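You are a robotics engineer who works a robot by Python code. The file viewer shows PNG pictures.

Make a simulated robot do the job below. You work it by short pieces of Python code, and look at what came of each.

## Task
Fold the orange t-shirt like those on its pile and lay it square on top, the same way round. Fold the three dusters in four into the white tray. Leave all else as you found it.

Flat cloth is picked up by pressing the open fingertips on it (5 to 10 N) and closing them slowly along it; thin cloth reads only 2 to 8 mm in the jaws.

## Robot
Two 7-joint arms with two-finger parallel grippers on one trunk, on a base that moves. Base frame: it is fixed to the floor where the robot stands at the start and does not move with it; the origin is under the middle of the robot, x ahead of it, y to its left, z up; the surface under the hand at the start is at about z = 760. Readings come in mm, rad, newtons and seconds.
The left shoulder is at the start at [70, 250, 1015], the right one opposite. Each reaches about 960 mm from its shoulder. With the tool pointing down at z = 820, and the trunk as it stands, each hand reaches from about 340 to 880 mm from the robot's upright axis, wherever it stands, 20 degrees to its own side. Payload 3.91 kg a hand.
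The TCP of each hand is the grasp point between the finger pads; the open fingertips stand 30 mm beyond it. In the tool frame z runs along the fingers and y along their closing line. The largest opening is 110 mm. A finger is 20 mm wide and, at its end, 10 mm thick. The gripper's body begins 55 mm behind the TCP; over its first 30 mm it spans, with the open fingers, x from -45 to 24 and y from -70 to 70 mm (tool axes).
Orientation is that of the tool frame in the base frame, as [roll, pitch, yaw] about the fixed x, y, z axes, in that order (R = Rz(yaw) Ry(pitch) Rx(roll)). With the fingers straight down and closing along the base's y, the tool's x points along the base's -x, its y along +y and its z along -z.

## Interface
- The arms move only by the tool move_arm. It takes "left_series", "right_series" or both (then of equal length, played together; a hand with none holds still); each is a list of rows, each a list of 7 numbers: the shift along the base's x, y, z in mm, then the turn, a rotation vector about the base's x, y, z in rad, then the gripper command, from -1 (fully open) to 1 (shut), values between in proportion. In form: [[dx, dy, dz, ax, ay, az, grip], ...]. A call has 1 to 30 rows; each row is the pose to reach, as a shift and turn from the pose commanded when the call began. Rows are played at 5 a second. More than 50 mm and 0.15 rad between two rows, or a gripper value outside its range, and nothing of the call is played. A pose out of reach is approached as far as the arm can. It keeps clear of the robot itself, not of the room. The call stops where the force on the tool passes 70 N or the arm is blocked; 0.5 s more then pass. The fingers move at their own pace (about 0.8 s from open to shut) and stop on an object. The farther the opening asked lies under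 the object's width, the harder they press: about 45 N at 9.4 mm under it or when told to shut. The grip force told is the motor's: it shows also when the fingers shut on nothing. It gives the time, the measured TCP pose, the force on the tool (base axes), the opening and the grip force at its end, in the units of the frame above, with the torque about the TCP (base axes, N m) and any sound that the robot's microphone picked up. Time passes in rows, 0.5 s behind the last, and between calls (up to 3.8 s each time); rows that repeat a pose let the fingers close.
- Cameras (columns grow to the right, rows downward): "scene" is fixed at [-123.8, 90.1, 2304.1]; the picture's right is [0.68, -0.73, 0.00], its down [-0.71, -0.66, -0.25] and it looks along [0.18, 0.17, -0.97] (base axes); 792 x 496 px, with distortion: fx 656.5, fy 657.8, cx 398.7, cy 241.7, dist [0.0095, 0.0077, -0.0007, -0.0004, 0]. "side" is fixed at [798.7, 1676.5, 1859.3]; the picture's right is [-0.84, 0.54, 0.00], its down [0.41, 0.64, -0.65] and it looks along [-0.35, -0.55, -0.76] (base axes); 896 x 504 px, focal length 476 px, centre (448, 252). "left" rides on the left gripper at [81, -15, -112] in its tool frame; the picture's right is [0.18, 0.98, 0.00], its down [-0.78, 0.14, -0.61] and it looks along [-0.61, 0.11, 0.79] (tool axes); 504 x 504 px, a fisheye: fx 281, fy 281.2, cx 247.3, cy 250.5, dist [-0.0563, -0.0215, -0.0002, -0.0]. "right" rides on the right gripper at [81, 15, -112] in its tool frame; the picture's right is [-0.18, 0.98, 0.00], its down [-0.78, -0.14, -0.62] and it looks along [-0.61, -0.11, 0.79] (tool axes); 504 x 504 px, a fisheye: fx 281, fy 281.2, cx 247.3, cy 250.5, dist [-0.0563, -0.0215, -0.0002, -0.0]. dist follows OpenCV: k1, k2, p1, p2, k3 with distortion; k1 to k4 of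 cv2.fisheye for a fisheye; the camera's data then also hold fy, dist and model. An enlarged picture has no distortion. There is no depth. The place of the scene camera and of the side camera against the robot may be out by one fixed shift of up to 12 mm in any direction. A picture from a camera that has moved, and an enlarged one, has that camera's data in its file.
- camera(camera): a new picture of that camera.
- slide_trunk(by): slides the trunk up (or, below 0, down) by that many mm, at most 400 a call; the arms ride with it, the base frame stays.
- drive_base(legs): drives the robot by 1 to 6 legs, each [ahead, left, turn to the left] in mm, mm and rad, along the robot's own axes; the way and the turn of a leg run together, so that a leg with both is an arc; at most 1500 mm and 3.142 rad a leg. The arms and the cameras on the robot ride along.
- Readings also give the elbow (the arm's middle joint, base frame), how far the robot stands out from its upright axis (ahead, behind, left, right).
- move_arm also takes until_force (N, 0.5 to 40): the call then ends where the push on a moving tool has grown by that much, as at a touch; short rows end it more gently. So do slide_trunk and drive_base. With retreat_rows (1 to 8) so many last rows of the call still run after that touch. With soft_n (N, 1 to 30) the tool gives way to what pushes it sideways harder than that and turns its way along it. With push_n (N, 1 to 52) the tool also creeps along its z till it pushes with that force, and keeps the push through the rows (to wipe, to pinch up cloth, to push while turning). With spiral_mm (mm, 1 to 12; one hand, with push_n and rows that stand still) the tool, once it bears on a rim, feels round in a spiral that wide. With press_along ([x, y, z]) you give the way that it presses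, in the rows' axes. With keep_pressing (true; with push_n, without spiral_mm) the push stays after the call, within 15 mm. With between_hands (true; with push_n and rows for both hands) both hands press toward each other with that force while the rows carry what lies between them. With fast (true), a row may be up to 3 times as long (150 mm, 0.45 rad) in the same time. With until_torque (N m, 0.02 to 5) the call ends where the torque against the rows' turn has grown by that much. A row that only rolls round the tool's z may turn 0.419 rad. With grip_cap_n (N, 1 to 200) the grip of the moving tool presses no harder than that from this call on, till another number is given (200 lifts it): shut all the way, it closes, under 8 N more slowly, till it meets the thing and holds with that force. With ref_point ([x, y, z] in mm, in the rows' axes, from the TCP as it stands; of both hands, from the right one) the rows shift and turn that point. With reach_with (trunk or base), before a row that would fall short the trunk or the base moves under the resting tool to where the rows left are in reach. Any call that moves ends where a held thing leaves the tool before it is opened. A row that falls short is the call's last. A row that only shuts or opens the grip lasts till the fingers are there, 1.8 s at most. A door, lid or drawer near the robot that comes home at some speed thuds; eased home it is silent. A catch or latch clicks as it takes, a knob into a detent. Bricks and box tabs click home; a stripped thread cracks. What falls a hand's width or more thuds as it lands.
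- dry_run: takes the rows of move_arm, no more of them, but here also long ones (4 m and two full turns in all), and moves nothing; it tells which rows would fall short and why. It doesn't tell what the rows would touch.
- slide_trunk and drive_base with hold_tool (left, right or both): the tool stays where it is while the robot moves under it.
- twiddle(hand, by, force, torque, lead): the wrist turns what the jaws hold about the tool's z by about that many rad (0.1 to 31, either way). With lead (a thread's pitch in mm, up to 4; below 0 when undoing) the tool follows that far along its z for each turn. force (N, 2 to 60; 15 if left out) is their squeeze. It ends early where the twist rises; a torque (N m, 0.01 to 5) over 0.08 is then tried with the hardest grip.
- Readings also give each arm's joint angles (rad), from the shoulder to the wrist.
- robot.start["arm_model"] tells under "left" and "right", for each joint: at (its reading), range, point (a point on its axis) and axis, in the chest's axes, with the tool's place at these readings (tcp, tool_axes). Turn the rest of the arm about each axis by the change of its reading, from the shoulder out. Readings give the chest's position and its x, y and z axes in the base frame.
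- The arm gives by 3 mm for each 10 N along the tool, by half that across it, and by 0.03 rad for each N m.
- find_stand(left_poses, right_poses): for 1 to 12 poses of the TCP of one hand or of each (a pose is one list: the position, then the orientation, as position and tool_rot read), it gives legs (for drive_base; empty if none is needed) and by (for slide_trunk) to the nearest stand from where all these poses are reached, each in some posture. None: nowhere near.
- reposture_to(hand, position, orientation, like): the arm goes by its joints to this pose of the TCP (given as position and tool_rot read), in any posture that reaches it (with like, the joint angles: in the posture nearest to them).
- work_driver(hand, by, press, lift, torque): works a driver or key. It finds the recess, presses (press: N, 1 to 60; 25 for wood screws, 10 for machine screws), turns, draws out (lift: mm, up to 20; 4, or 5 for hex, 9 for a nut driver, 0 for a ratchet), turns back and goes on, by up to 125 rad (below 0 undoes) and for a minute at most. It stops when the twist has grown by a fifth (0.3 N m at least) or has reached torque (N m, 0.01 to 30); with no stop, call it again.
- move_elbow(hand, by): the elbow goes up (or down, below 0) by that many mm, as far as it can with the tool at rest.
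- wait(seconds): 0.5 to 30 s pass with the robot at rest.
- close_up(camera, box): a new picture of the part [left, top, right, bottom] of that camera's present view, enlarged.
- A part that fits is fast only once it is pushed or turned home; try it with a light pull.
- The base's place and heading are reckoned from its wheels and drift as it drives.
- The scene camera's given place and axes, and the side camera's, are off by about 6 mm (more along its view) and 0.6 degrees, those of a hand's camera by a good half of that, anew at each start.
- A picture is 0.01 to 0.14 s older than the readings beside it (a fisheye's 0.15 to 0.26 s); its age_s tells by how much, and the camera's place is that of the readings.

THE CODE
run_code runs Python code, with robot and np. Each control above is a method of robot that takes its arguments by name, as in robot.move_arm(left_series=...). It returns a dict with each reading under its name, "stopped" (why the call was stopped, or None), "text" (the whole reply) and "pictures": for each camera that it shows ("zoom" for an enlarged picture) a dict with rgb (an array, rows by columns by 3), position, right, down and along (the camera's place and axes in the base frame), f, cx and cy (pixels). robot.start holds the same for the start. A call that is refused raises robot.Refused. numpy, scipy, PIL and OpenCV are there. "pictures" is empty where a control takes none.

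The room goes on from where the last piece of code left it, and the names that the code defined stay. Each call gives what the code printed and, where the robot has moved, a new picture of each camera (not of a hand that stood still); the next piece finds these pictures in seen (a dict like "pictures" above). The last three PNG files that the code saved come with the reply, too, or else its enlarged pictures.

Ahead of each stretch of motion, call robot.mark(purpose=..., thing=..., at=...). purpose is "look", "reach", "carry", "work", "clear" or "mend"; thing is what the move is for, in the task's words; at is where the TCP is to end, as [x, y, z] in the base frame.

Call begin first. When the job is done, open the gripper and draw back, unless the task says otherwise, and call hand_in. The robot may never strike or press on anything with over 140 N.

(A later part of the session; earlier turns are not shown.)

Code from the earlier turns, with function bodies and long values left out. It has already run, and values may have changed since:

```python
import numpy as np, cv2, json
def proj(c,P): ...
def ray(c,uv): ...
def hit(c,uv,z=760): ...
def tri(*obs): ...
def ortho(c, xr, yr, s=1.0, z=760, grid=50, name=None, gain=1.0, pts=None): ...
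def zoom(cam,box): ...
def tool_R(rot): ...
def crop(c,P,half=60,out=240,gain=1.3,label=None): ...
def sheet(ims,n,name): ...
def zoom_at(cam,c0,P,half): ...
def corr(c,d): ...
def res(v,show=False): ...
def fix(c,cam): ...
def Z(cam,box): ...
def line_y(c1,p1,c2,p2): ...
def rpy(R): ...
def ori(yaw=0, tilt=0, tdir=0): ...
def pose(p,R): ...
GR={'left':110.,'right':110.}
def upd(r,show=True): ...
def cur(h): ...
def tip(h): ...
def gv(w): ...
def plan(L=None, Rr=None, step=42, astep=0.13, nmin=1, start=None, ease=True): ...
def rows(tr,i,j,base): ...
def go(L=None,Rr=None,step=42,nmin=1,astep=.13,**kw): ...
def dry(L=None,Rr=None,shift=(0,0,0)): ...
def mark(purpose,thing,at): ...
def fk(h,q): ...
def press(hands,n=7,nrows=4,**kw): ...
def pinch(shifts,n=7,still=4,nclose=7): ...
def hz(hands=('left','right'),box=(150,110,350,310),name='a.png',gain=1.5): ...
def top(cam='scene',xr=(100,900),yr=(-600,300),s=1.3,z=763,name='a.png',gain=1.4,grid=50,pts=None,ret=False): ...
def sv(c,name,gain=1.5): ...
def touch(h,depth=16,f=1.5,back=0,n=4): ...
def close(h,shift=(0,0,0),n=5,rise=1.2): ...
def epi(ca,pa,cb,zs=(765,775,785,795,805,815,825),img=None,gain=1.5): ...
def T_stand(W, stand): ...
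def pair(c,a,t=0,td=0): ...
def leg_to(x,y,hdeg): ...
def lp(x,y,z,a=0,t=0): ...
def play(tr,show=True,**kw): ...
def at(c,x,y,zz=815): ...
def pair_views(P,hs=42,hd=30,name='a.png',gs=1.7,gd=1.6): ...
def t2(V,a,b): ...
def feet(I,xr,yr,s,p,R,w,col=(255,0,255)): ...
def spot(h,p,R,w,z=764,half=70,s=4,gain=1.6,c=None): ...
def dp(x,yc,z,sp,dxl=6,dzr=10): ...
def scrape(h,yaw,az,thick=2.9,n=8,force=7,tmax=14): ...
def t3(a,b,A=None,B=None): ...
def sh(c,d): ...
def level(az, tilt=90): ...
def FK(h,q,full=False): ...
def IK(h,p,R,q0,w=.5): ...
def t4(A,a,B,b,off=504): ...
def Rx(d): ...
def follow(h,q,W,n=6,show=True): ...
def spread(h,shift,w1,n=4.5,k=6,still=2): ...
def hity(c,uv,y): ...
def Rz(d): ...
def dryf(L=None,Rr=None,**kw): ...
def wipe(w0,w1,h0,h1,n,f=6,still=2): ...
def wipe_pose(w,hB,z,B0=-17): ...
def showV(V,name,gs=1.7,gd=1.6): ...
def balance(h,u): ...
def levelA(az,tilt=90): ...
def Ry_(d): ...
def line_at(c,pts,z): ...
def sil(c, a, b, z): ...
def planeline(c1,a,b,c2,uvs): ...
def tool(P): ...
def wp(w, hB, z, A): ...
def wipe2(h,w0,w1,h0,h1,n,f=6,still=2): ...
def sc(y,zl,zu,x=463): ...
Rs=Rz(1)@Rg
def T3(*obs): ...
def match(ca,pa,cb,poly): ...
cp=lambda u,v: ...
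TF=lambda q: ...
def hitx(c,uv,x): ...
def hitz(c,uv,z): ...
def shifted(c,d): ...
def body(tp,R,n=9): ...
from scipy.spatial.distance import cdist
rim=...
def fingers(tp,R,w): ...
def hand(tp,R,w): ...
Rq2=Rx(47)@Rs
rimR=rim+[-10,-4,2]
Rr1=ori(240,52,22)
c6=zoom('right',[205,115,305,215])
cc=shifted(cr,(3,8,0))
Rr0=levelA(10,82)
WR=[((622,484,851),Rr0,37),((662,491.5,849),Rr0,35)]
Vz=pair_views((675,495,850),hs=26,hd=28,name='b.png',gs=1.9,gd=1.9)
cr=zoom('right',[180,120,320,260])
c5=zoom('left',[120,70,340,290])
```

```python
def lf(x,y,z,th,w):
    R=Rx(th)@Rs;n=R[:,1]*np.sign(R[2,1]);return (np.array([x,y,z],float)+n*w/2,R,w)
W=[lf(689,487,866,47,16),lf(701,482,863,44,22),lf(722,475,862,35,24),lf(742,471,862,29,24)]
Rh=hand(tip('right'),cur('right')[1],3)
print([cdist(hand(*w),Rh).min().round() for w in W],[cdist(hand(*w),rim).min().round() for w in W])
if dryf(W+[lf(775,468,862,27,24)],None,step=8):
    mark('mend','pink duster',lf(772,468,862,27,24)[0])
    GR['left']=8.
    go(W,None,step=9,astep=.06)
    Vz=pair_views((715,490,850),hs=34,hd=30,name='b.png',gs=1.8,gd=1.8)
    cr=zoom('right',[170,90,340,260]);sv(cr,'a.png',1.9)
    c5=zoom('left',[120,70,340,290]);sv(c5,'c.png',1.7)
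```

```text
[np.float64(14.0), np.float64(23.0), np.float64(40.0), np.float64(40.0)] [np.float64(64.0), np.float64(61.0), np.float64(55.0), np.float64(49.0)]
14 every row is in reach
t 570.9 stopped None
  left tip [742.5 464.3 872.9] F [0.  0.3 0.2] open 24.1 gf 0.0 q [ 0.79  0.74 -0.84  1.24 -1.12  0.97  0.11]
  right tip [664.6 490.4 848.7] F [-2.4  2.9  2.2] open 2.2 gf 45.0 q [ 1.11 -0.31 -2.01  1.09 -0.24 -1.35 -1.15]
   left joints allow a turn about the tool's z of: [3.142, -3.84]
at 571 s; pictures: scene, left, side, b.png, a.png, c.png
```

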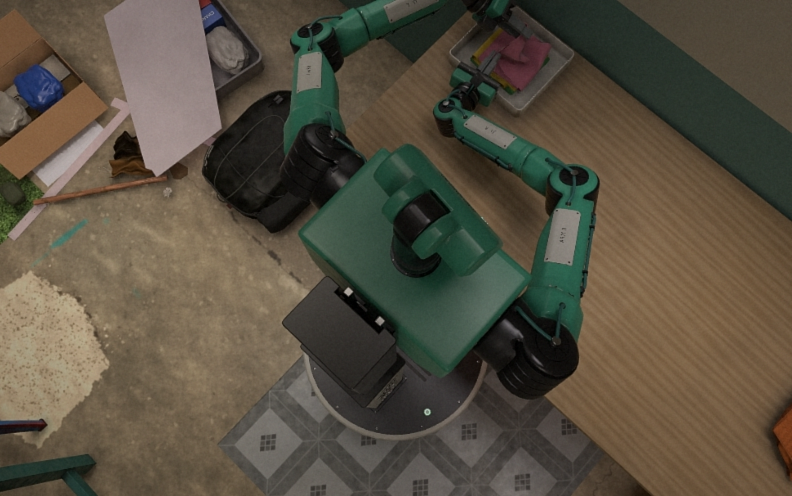

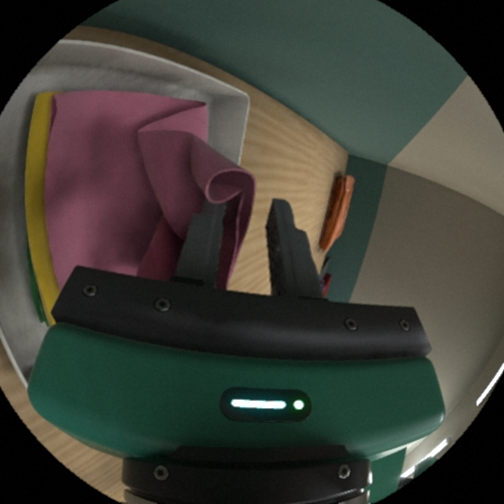

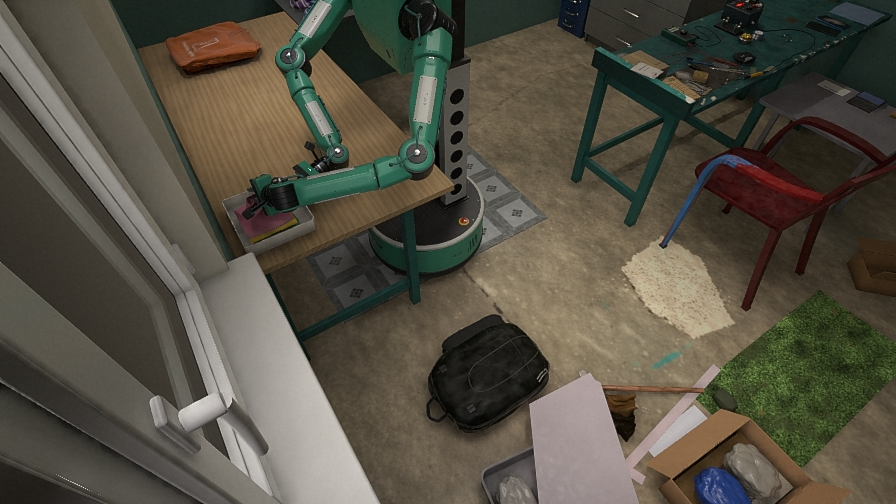

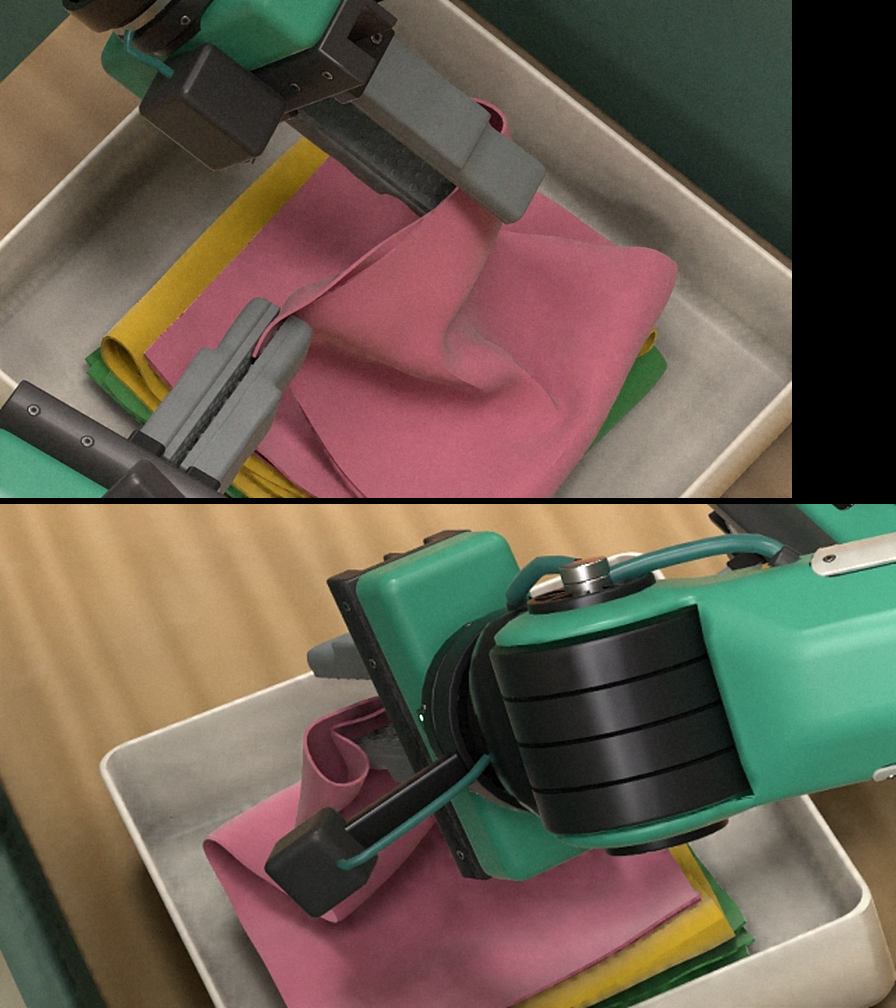

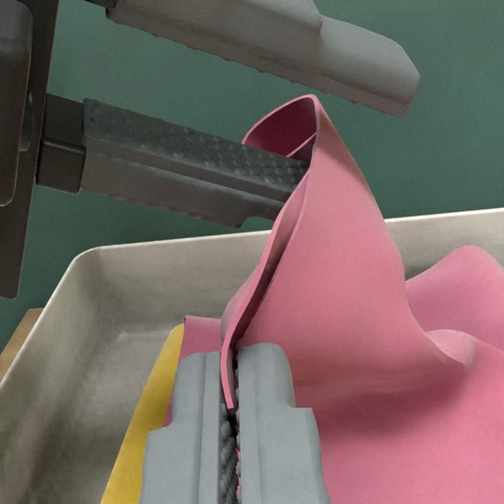

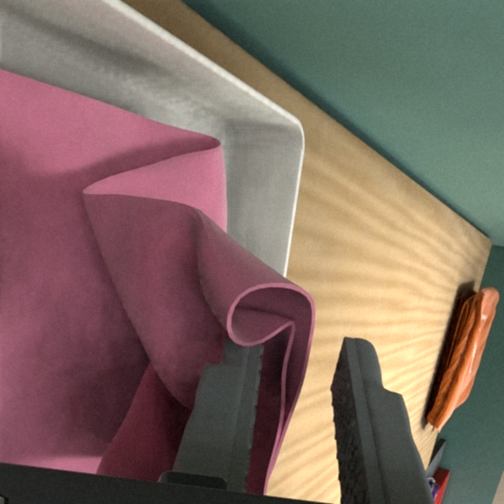

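```python
W=[lf(752,467,860,29,24)]
go(W,None,nmin=3)
c5=zoom('left',[170,120,320,270]);sv(c5,'c.png',1.8)
cr=zoom('right',[170,90,340,260]);sv(cr,'a.png',1.9)
```

```text
t 572.1 stopped None
  left tip [751.8 461.5 869.8] F [-0.3  0.   0. ] open 24.1 gf 0.0 q [ 0.8   0.71 -0.84  1.2  -1.12  0.98  0.1 ]
  right tip [664.4 490.5 848.8] F [-2.3  3.3  2.2] open 2.2 gf 45.1 q [ 1.11 -0.31 -2.01  1.09 -0.24 -1.35 -1.15]
   left joints allow a turn about the tool's z of: [3.142, -3.84]
at 572 s; pictures: scene, left, side, c.png, a.png
```

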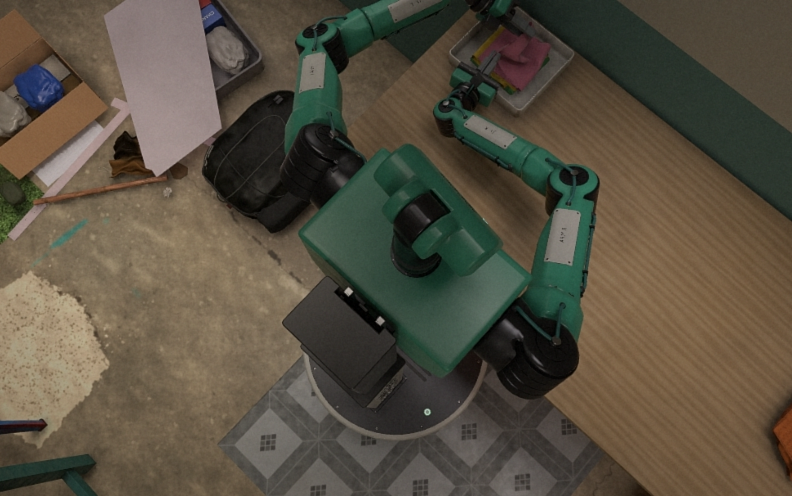

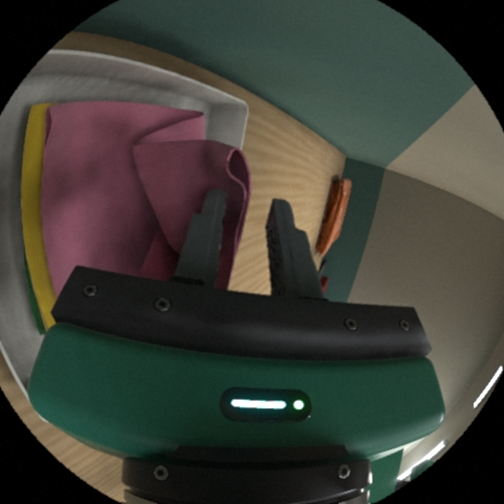

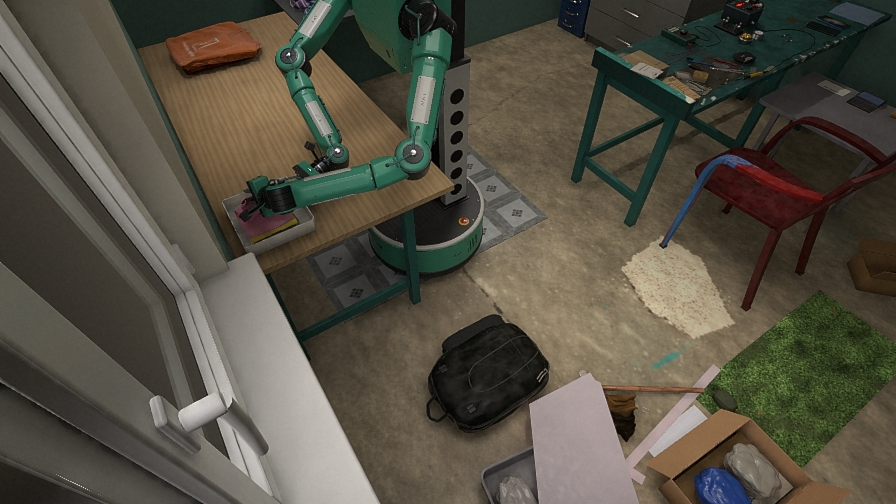

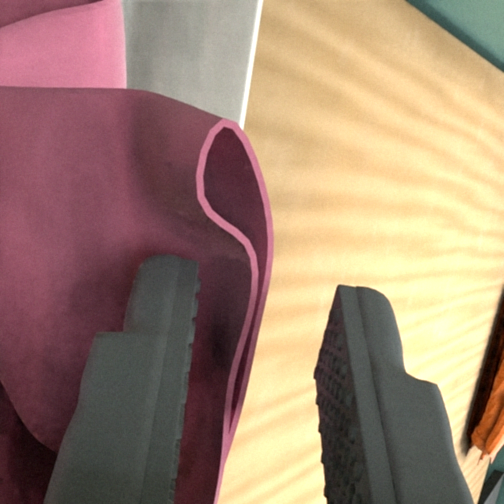

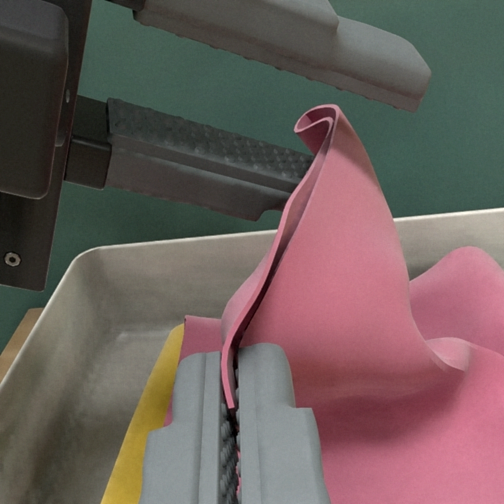

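```python
W=[lf(752,466,859.5,37,16),lf(751,466,859.5,45,4),lf(751,466,859.5,46,0)]
go(W,None,nmin=5)
GR['left']=0.
c5=zoom('left',[150,100,340,290]);sv(c5,'c.png',1.8)
cr=zoom('right',[170,90,340,260]);sv(cr,'a.png',1.9)
Vz=pair_views((715,490,850),hs=34,hd=30,name='b.png',gs=1.8,gd=1.8)
```

```text
t 573.4 stopped None
  left tip [750.8 465.8 860.1] F [0.  0.3 0.4] open 2.5 gf 45.7 q [ 0.92  0.76 -1.    1.3  -1.4   0.95  0.32]
  right tip [664.3 490.6 848.8] F [-2.3  3.2  2.1] open 2.2 gf 44.8 q [ 1.11 -0.31 -2.01  1.09 -0.24 -1.35 -1.15]
   left joints allow a turn about the tool's z of: [3.316, -2.793]
at 573 s; pictures: scene, left, side, c.png, a.png, b.png
```

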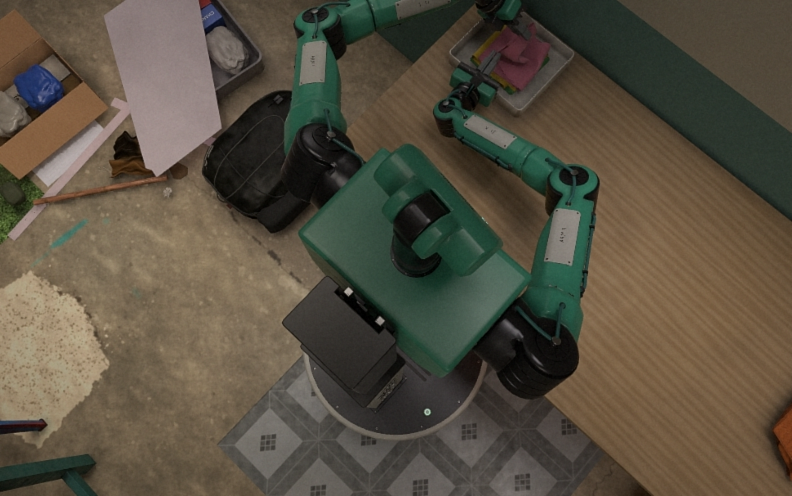

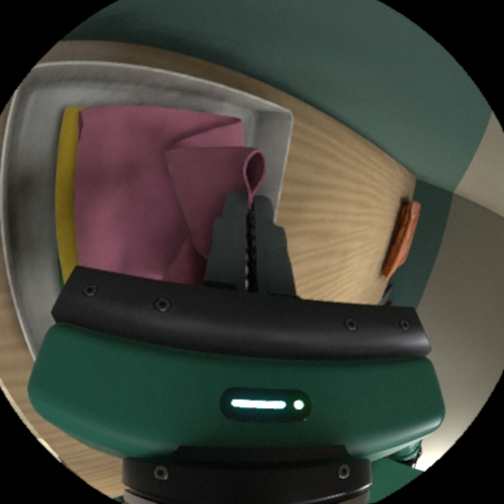

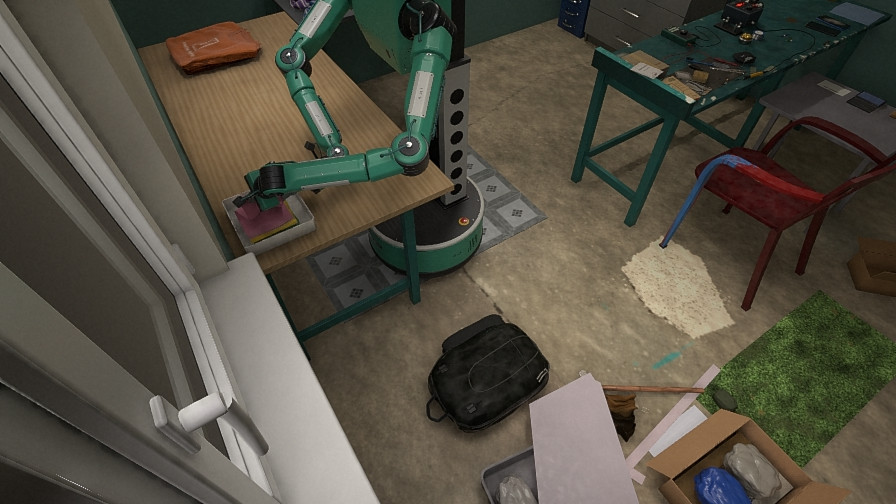

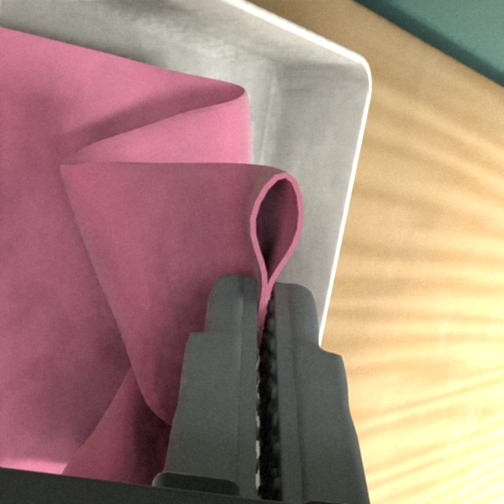

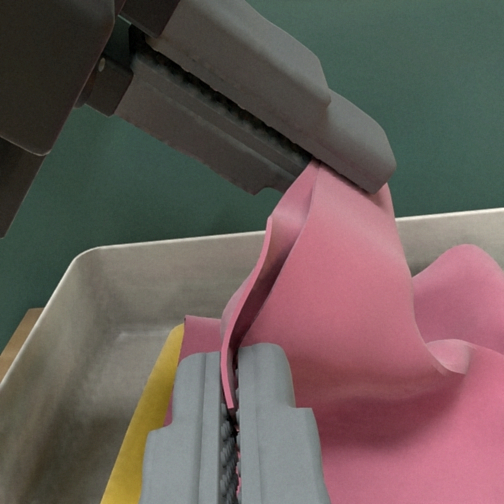

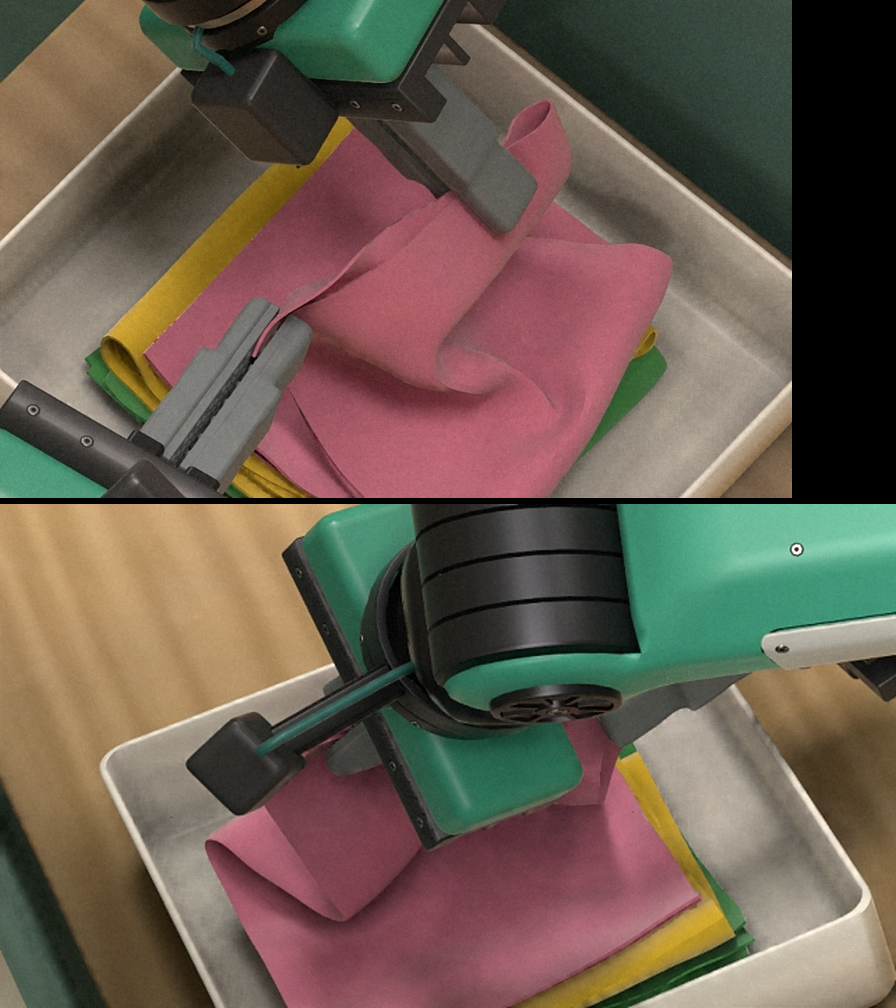

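```python
WL=[((758,470,886),Rx(50)@Rs,0),((764,490,899),Rx(52)@Rs,0),((767,512,866),Rx(50)@Rs,0),((767,525,828),Rx(48)@Rs,0),((767,528,805),Rx(47)@Rs,0)]
WR=[((667,484,880),ori(198,80,12),0),((672,495,892),ori(208,75,15),0),((673,514,866),ori(222,66,18),0),((673,527,835),ori(233,58,21),0),((673,531,812),Rr1,0)]
def gap(l,r):
    e=np.array(l[0])+l[1]@[-10,0,-18]+[-7,3.5,3];return np.linalg.norm(e-(np.array(r[0])+[3,9,-3])).round(1)
print(gap((tip('left'),cur('left')[1]),(tip('right'),)),[gap(l,r) for l,r in zip(WL,WR)])
print([cdist(hand(*l),hand(*r)).min().round() for l,r in zip(WL,WR)],[cdist(hand(*r),rimR).min().round() for r in WR],[cdist(hand(*l),rim).min().round() for l in WL])
if dryf(WL,WR,step=14):
    mark('work','pink duster',WL[-1][0])
    go(WL,WR,step=14)
    V=pair_views((720,490,800),hs=45,hd=36,name='b.png',gs=1.7,gd=1.6)
    ortho(V[0],(600,840),(360,610),3,795,25,'a.png',1.6)
    hz(box=(130,80,370,320),name='c.png',gain=1.7)
```

```text
70.3 [np.float64(70.5), np.float64(71.1), np.float64(70.9), np.float64(69.6), np.float64(69.6)]
[np.float64(53.0), np.float64(61.0), np.float64(60.0), np.float64(55.0), np.float64(53.0)] [np.float64(48.0), np.float64(62.0), np.float64(50.0), np.float64(35.0), np.float64(23.0)] [np.float64(89.0), np.float64(100.0), np.float64(64.0), np.float64(33.0), np.float64(17.0)]
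16 every row is in reach
t 577.0 stopped None
  left tip [767.1 527.5 805. ] F [-0.1  0.1  0.2] open 2.5 gf 44.8 q [ 0.88  0.72 -0.97  1.06 -1.32  0.99  0.06]
  right tip [674.1 530.2 812. ] F [-2.1  2.   1. ] open 2.2 gf 44.8 q [ 1.25 -0.33 -1.95  1.01  0.42 -0.93 -2.22]
   left joints allow a turn about the tool's z of: [2.967, -2.967] | right joints allow a turn about the tool's z of: [2.094, -0.873]
at 577 s; pictures: scene, right, left, side, b.png, a.png, c.png
```

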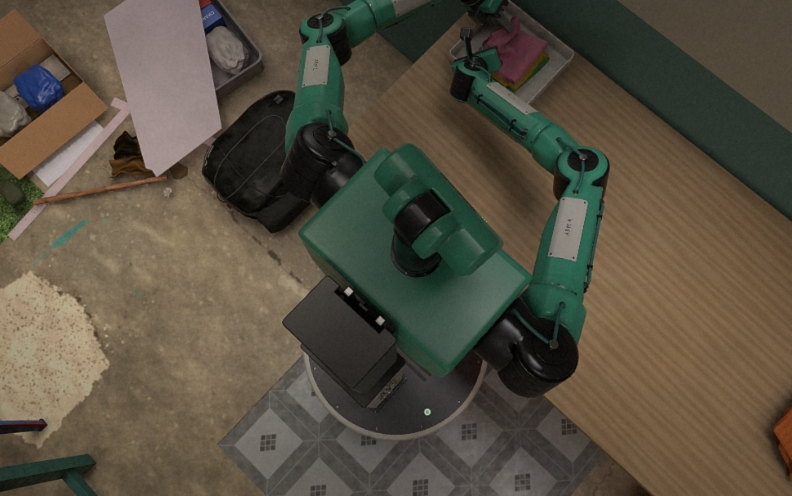

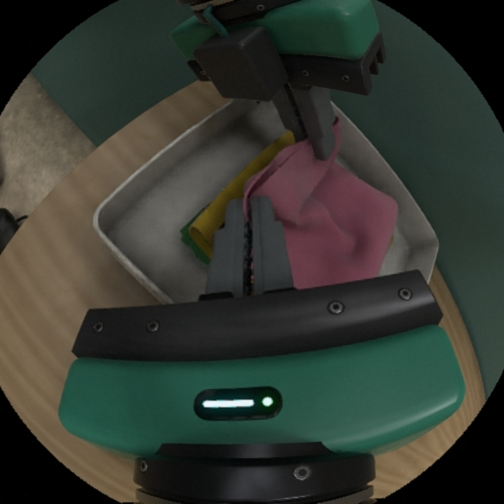

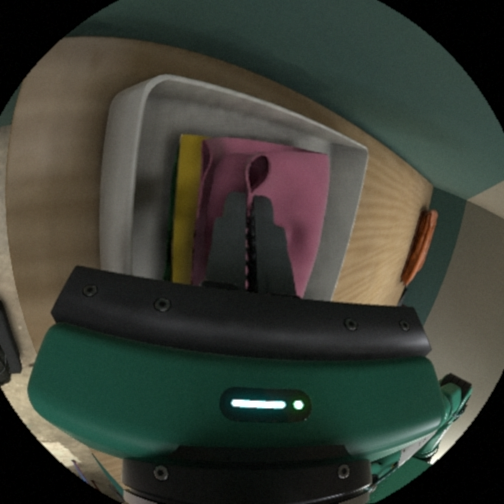

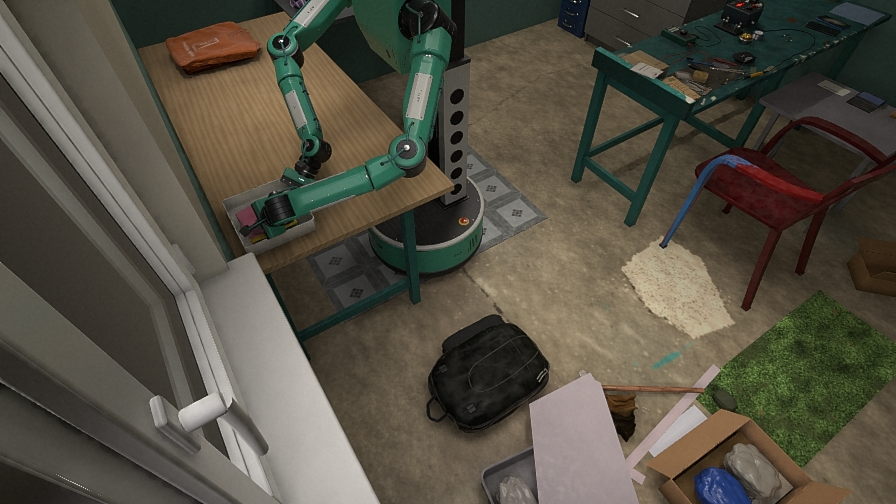

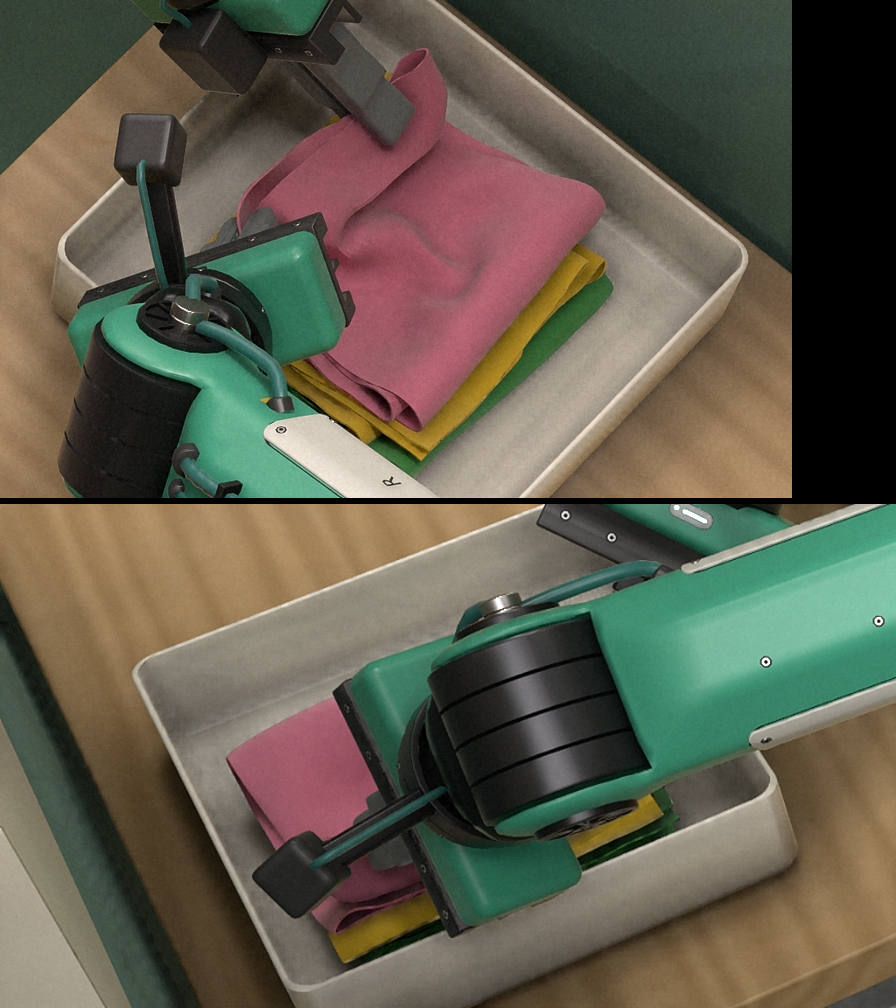

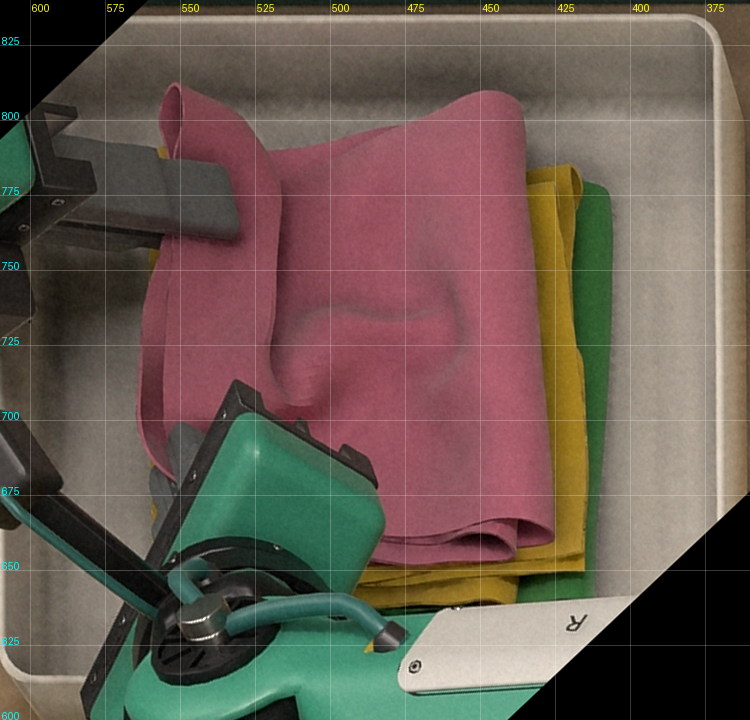

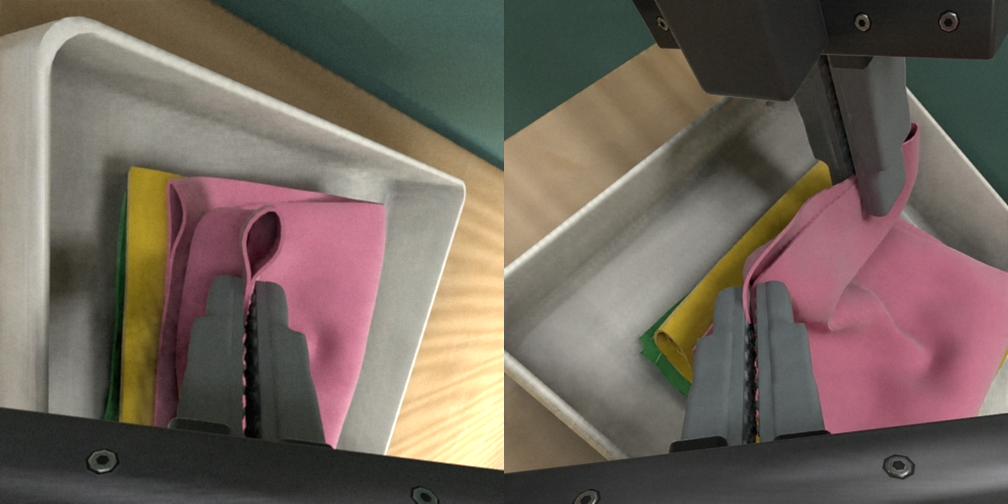

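```python
P=[(520,850,52,(226,64,19)),(490,905,64,(208,75,15)),(450,938,76,(196,80,12)),(410,932,86,(190,82,12)),(388,910,88,(190,82,12)),(421,902,76,(194,80,12)),(470,878,60,(208,75,15)),(506,844,52,(226,64,19)),(523,818,48,(236,56,21)),(527,805,47,(240,52,22))]
WL=[];WR=[]
for y,z,th,o in P:
    R=Rx(th)@Rs;l=(np.array([768.,y,z]),R,0);e=l[0]+R@[-10,0,-18]+[-7,3.5,3]
    v=-np.array([0,R[1,2],R[2,2]]);v/=np.linalg.norm(v)
    r=e+[-69,0,0]-v*6-[3,9,-3];r[2]=max(r[2],812)
    WL.append(l);WR.append((r,ori(*o),0))
print([w[0].round() for w in WR])
print([gap(l,r) for l,r in zip(WL,WR)])
print([cdist(hand(*l),hand(*r)).min().round() for l,r in zip(WL,WR)],[cdist(hand(*r),rimR).min().round() for r in WR])
if dryf(WL,WR,step=18):
    mark('mend','pink duster',WL[-1][0])
    go(WL,WR,step=18)
    V=pair_views((720,490,800),hs=45,hd=36,name='b.png',gs=1.7,gd=1.6)
    ortho(V[0],(600,840),(360,610),3,795,25,'a.png',1.6)
    hz(box=(130,80,370,320),name='c.png',gain=1.7)
```

```text
[array([674., 519., 862.]), array([674., 488., 918.]), array([674., 446., 952.]), array([674., 405., 946.]), array([674., 383., 924.]), array([674., 417., 916.]), array([674., 469., 891.]), array([674., 505., 856.]), array([674., 523., 830.]), array([674., 527., 817.])]
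[np.float64(69.3), np.float64(69.3), np.float64(69.3), np.float64(69.3), np.float64(69.3), np.float64(69.3), np.float64(69.3), np.float64(69.3), np.float64(69.3), np.float64(69.3)]
[np.float64(53.0), np.float64(51.0), np.float64(50.0), np.float64(49.0), np.float64(49.0), np.float64(50.0), np.float64(51.0), np.float64(53.0), np.float64(52.0), np.float64(51.0)] [np.float64(49.0), np.float64(82.0), np.float64(112.0), np.float64(102.0), np.float64(82.0), np.float64(78.0), np.float64(60.0), np.float64(44.0), np.float64(33.0), np.float64(26.0)]
34 every row is in reach
t 584.9 stopped None
  left tip [767.9 527.3 803.8] F [ 0.1 -0.1  0.7] open 2.5 gf 45.2 q [ 0.89  0.72 -0.98  1.05 -1.32  0.99  0.06]
  right tip [673.  527.5 817.4] F [-2.   2.2  1. ] open 2.2 gf 44.6 q [ 1.26 -0.32 -1.95  1.03  0.43 -0.94 -2.22]
   left joints allow a turn about the tool's z of: [2.967, -2.967] | right joints allow a turn about the tool's z of: [2.094, -0.873]
at 585 s; pictures: scene, right, side, b.png, a.png, c.png
```

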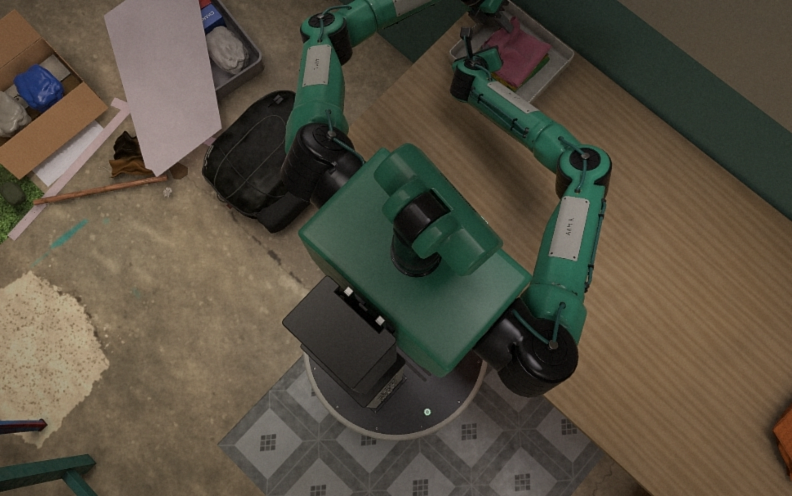

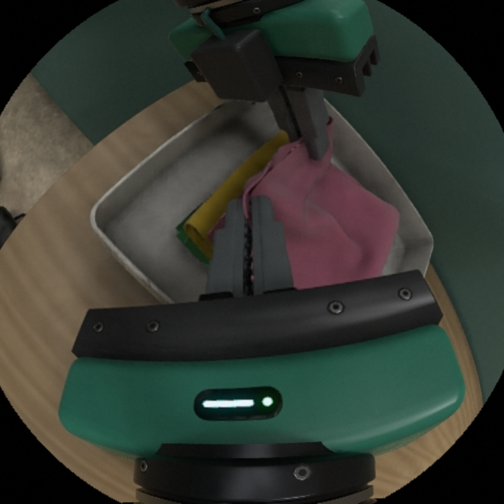

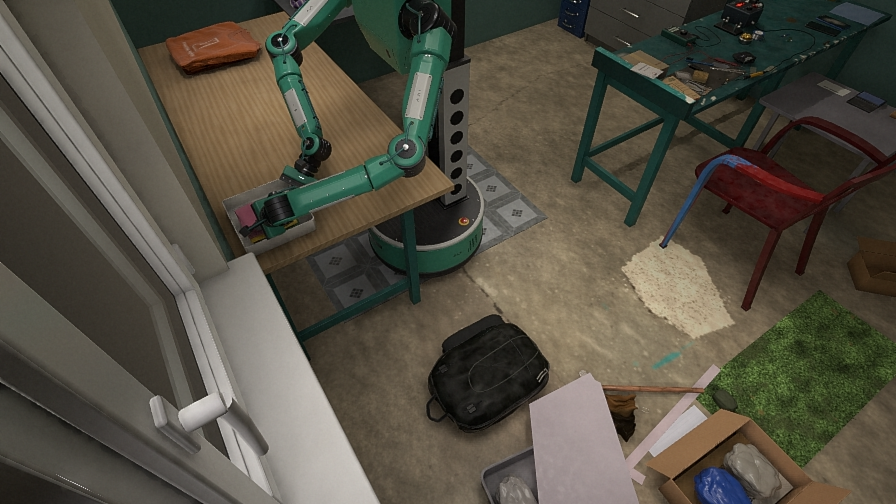

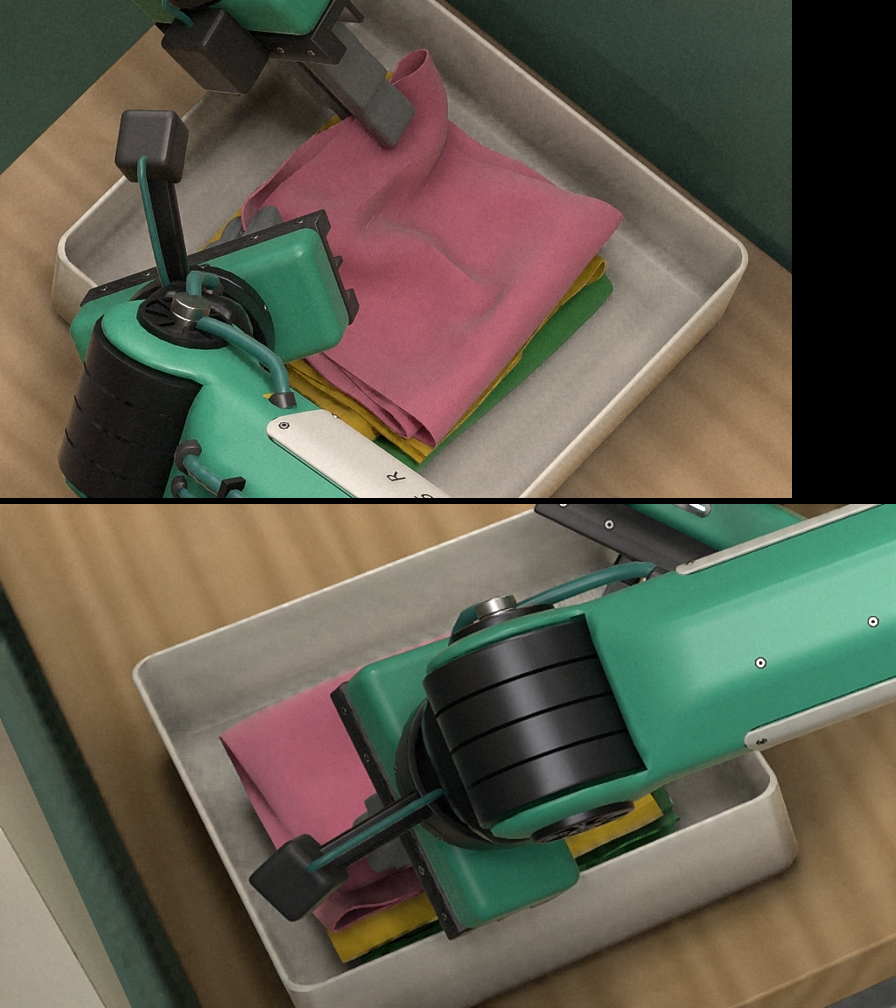

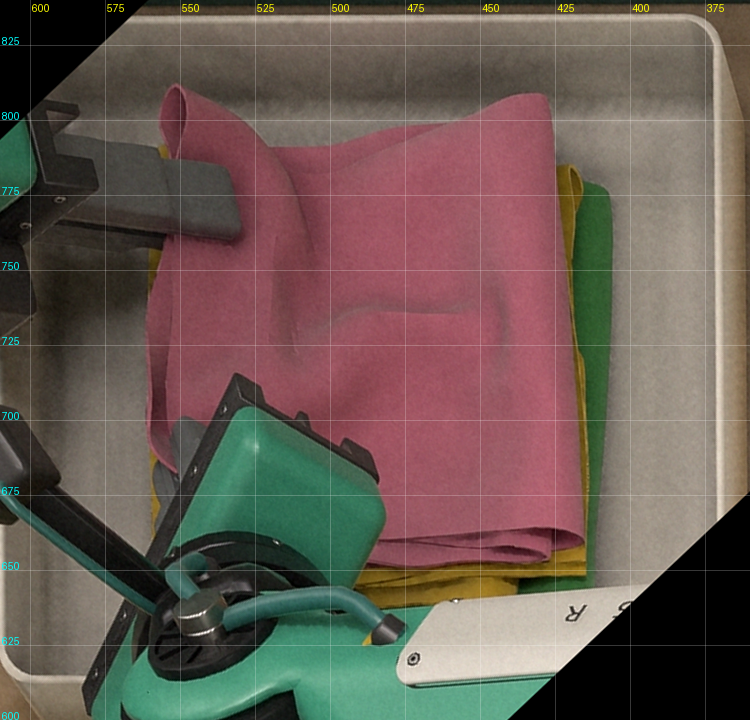

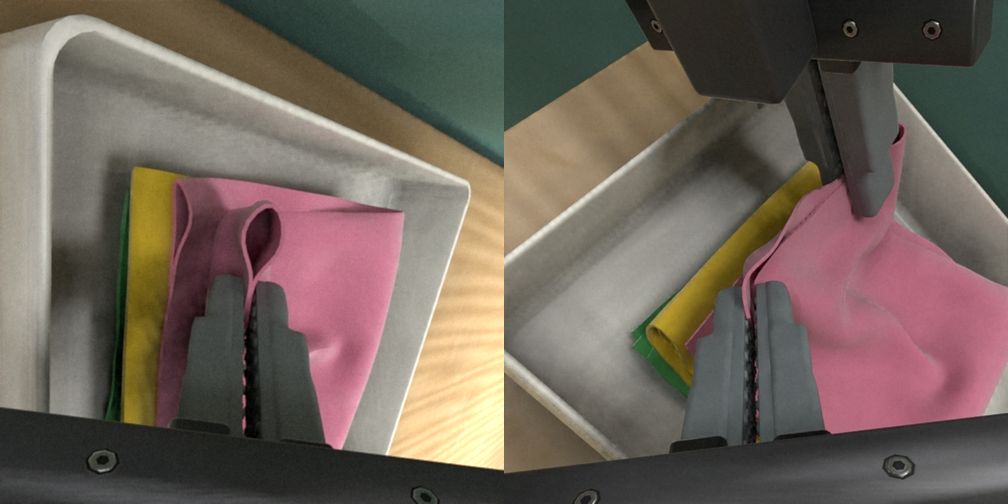

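```python
Rl=Rx(46)@Rs;zl=Rl[:,2];Rr2=ori(244,52,20);zr=Rr2[:,2]
pl=np.array([767,536,803.]);pr=np.array([673,538,811.])
WL0=[(pl,Rl,0)];WR0=[(pr,Rr2,0)]
WL=[(pl-zl*14+[0,2,-2],Rl,14),(pl-zl*30+[0,5,-2],Rl,16),(pl-zl*70+[-5,0,12],Rl,28),((715,610,915),Rx(52)@Rs,45)]
WR=[(pr-zr*14+[-2,3,-2],Rr2,14),(pr-zr*30+[-4,6,-2],Rr2,16),(pr-zr*70+[0,0,10],ori(234,50,22),28),((555,440,915),ori(205,42,30),45)]
print([cdist(hand(*r),rimR).min().round() for r in WR0+WR],[cdist(hand(*l),rim).min().round() for l in WL0+WL])
if dryf(WL0+WL,WR0+WR,step=16):
    mark('work','pink duster',pl)
    go(WL0,WR0,nmin=2)
    mark('clear','pink duster',WL[-1][0])
    g=gv(14);upd(robot.move_arm(left_series=[[0,0,0,0,0,0,g]],right_series=[[0,0,0,0,0,0,g]]),False);GR['left']=GR['right']=14
    go(WL,WR,step=15)
    V=pair_views((720,490,800),hs=45,hd=36,name='b.png',gs=1.7,gd=1.6)
    ortho(V[0],(600,840),(360,610),3,795,25,'a.png',1.6)
    hz(box=(130,50,370,290),name='c.png',gain=1.6)
```

```text
[np.float64(23.0), np.float64(19.0), np.float64(17.0), np.float64(36.0), np.float64(104.0)] [np.float64(21.0), np.float64(17.0), np.float64(14.0), np.float64(33.0), np.float64(91.0)]
15 every row is in reach
t 585.9 stopped None
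  left tip [767.  535.9 804.3] F [0.2 0.  0.3] open 2.5 gf 44.8 q [ 0.88  0.72 -0.96  1.04 -1.29  1.    0.03]
  right tip [673.7 537.  811.7] F [-2.1  2.1  0.6] open 2.2 gf 45.1 q [ 1.24 -0.37 -1.96  0.97  0.44 -0.95 -2.3 ]
   left joints allow a turn about the tool's z of: [2.967, -3.665] | right joints allow a turn about the tool's z of: [1.745, -0.698]
t 590.5 stopped None
  left tip [714.7 609.9 914.5] F [-0.1  0.  -0.2] open 50.8 gf 0.1 q [ 0.94  1.   -0.95  1.35 -1.32  1.11  0.21]
  right tip [554.5 439.1 915.2] F [-1.2  0.9  0.8] open 45.4 gf 0.1 q [ 1.24  0.01 -1.62  1.75  0.53 -1.34 -1.75]
   left joints allow a turn about the tool's z of: [3.142, -2.793] | right joints allow a turn about the tool's z of: [2.443, -2.094]
at 590 s; pictures: scene, right, left, side, b.png, a.png, c.png
```

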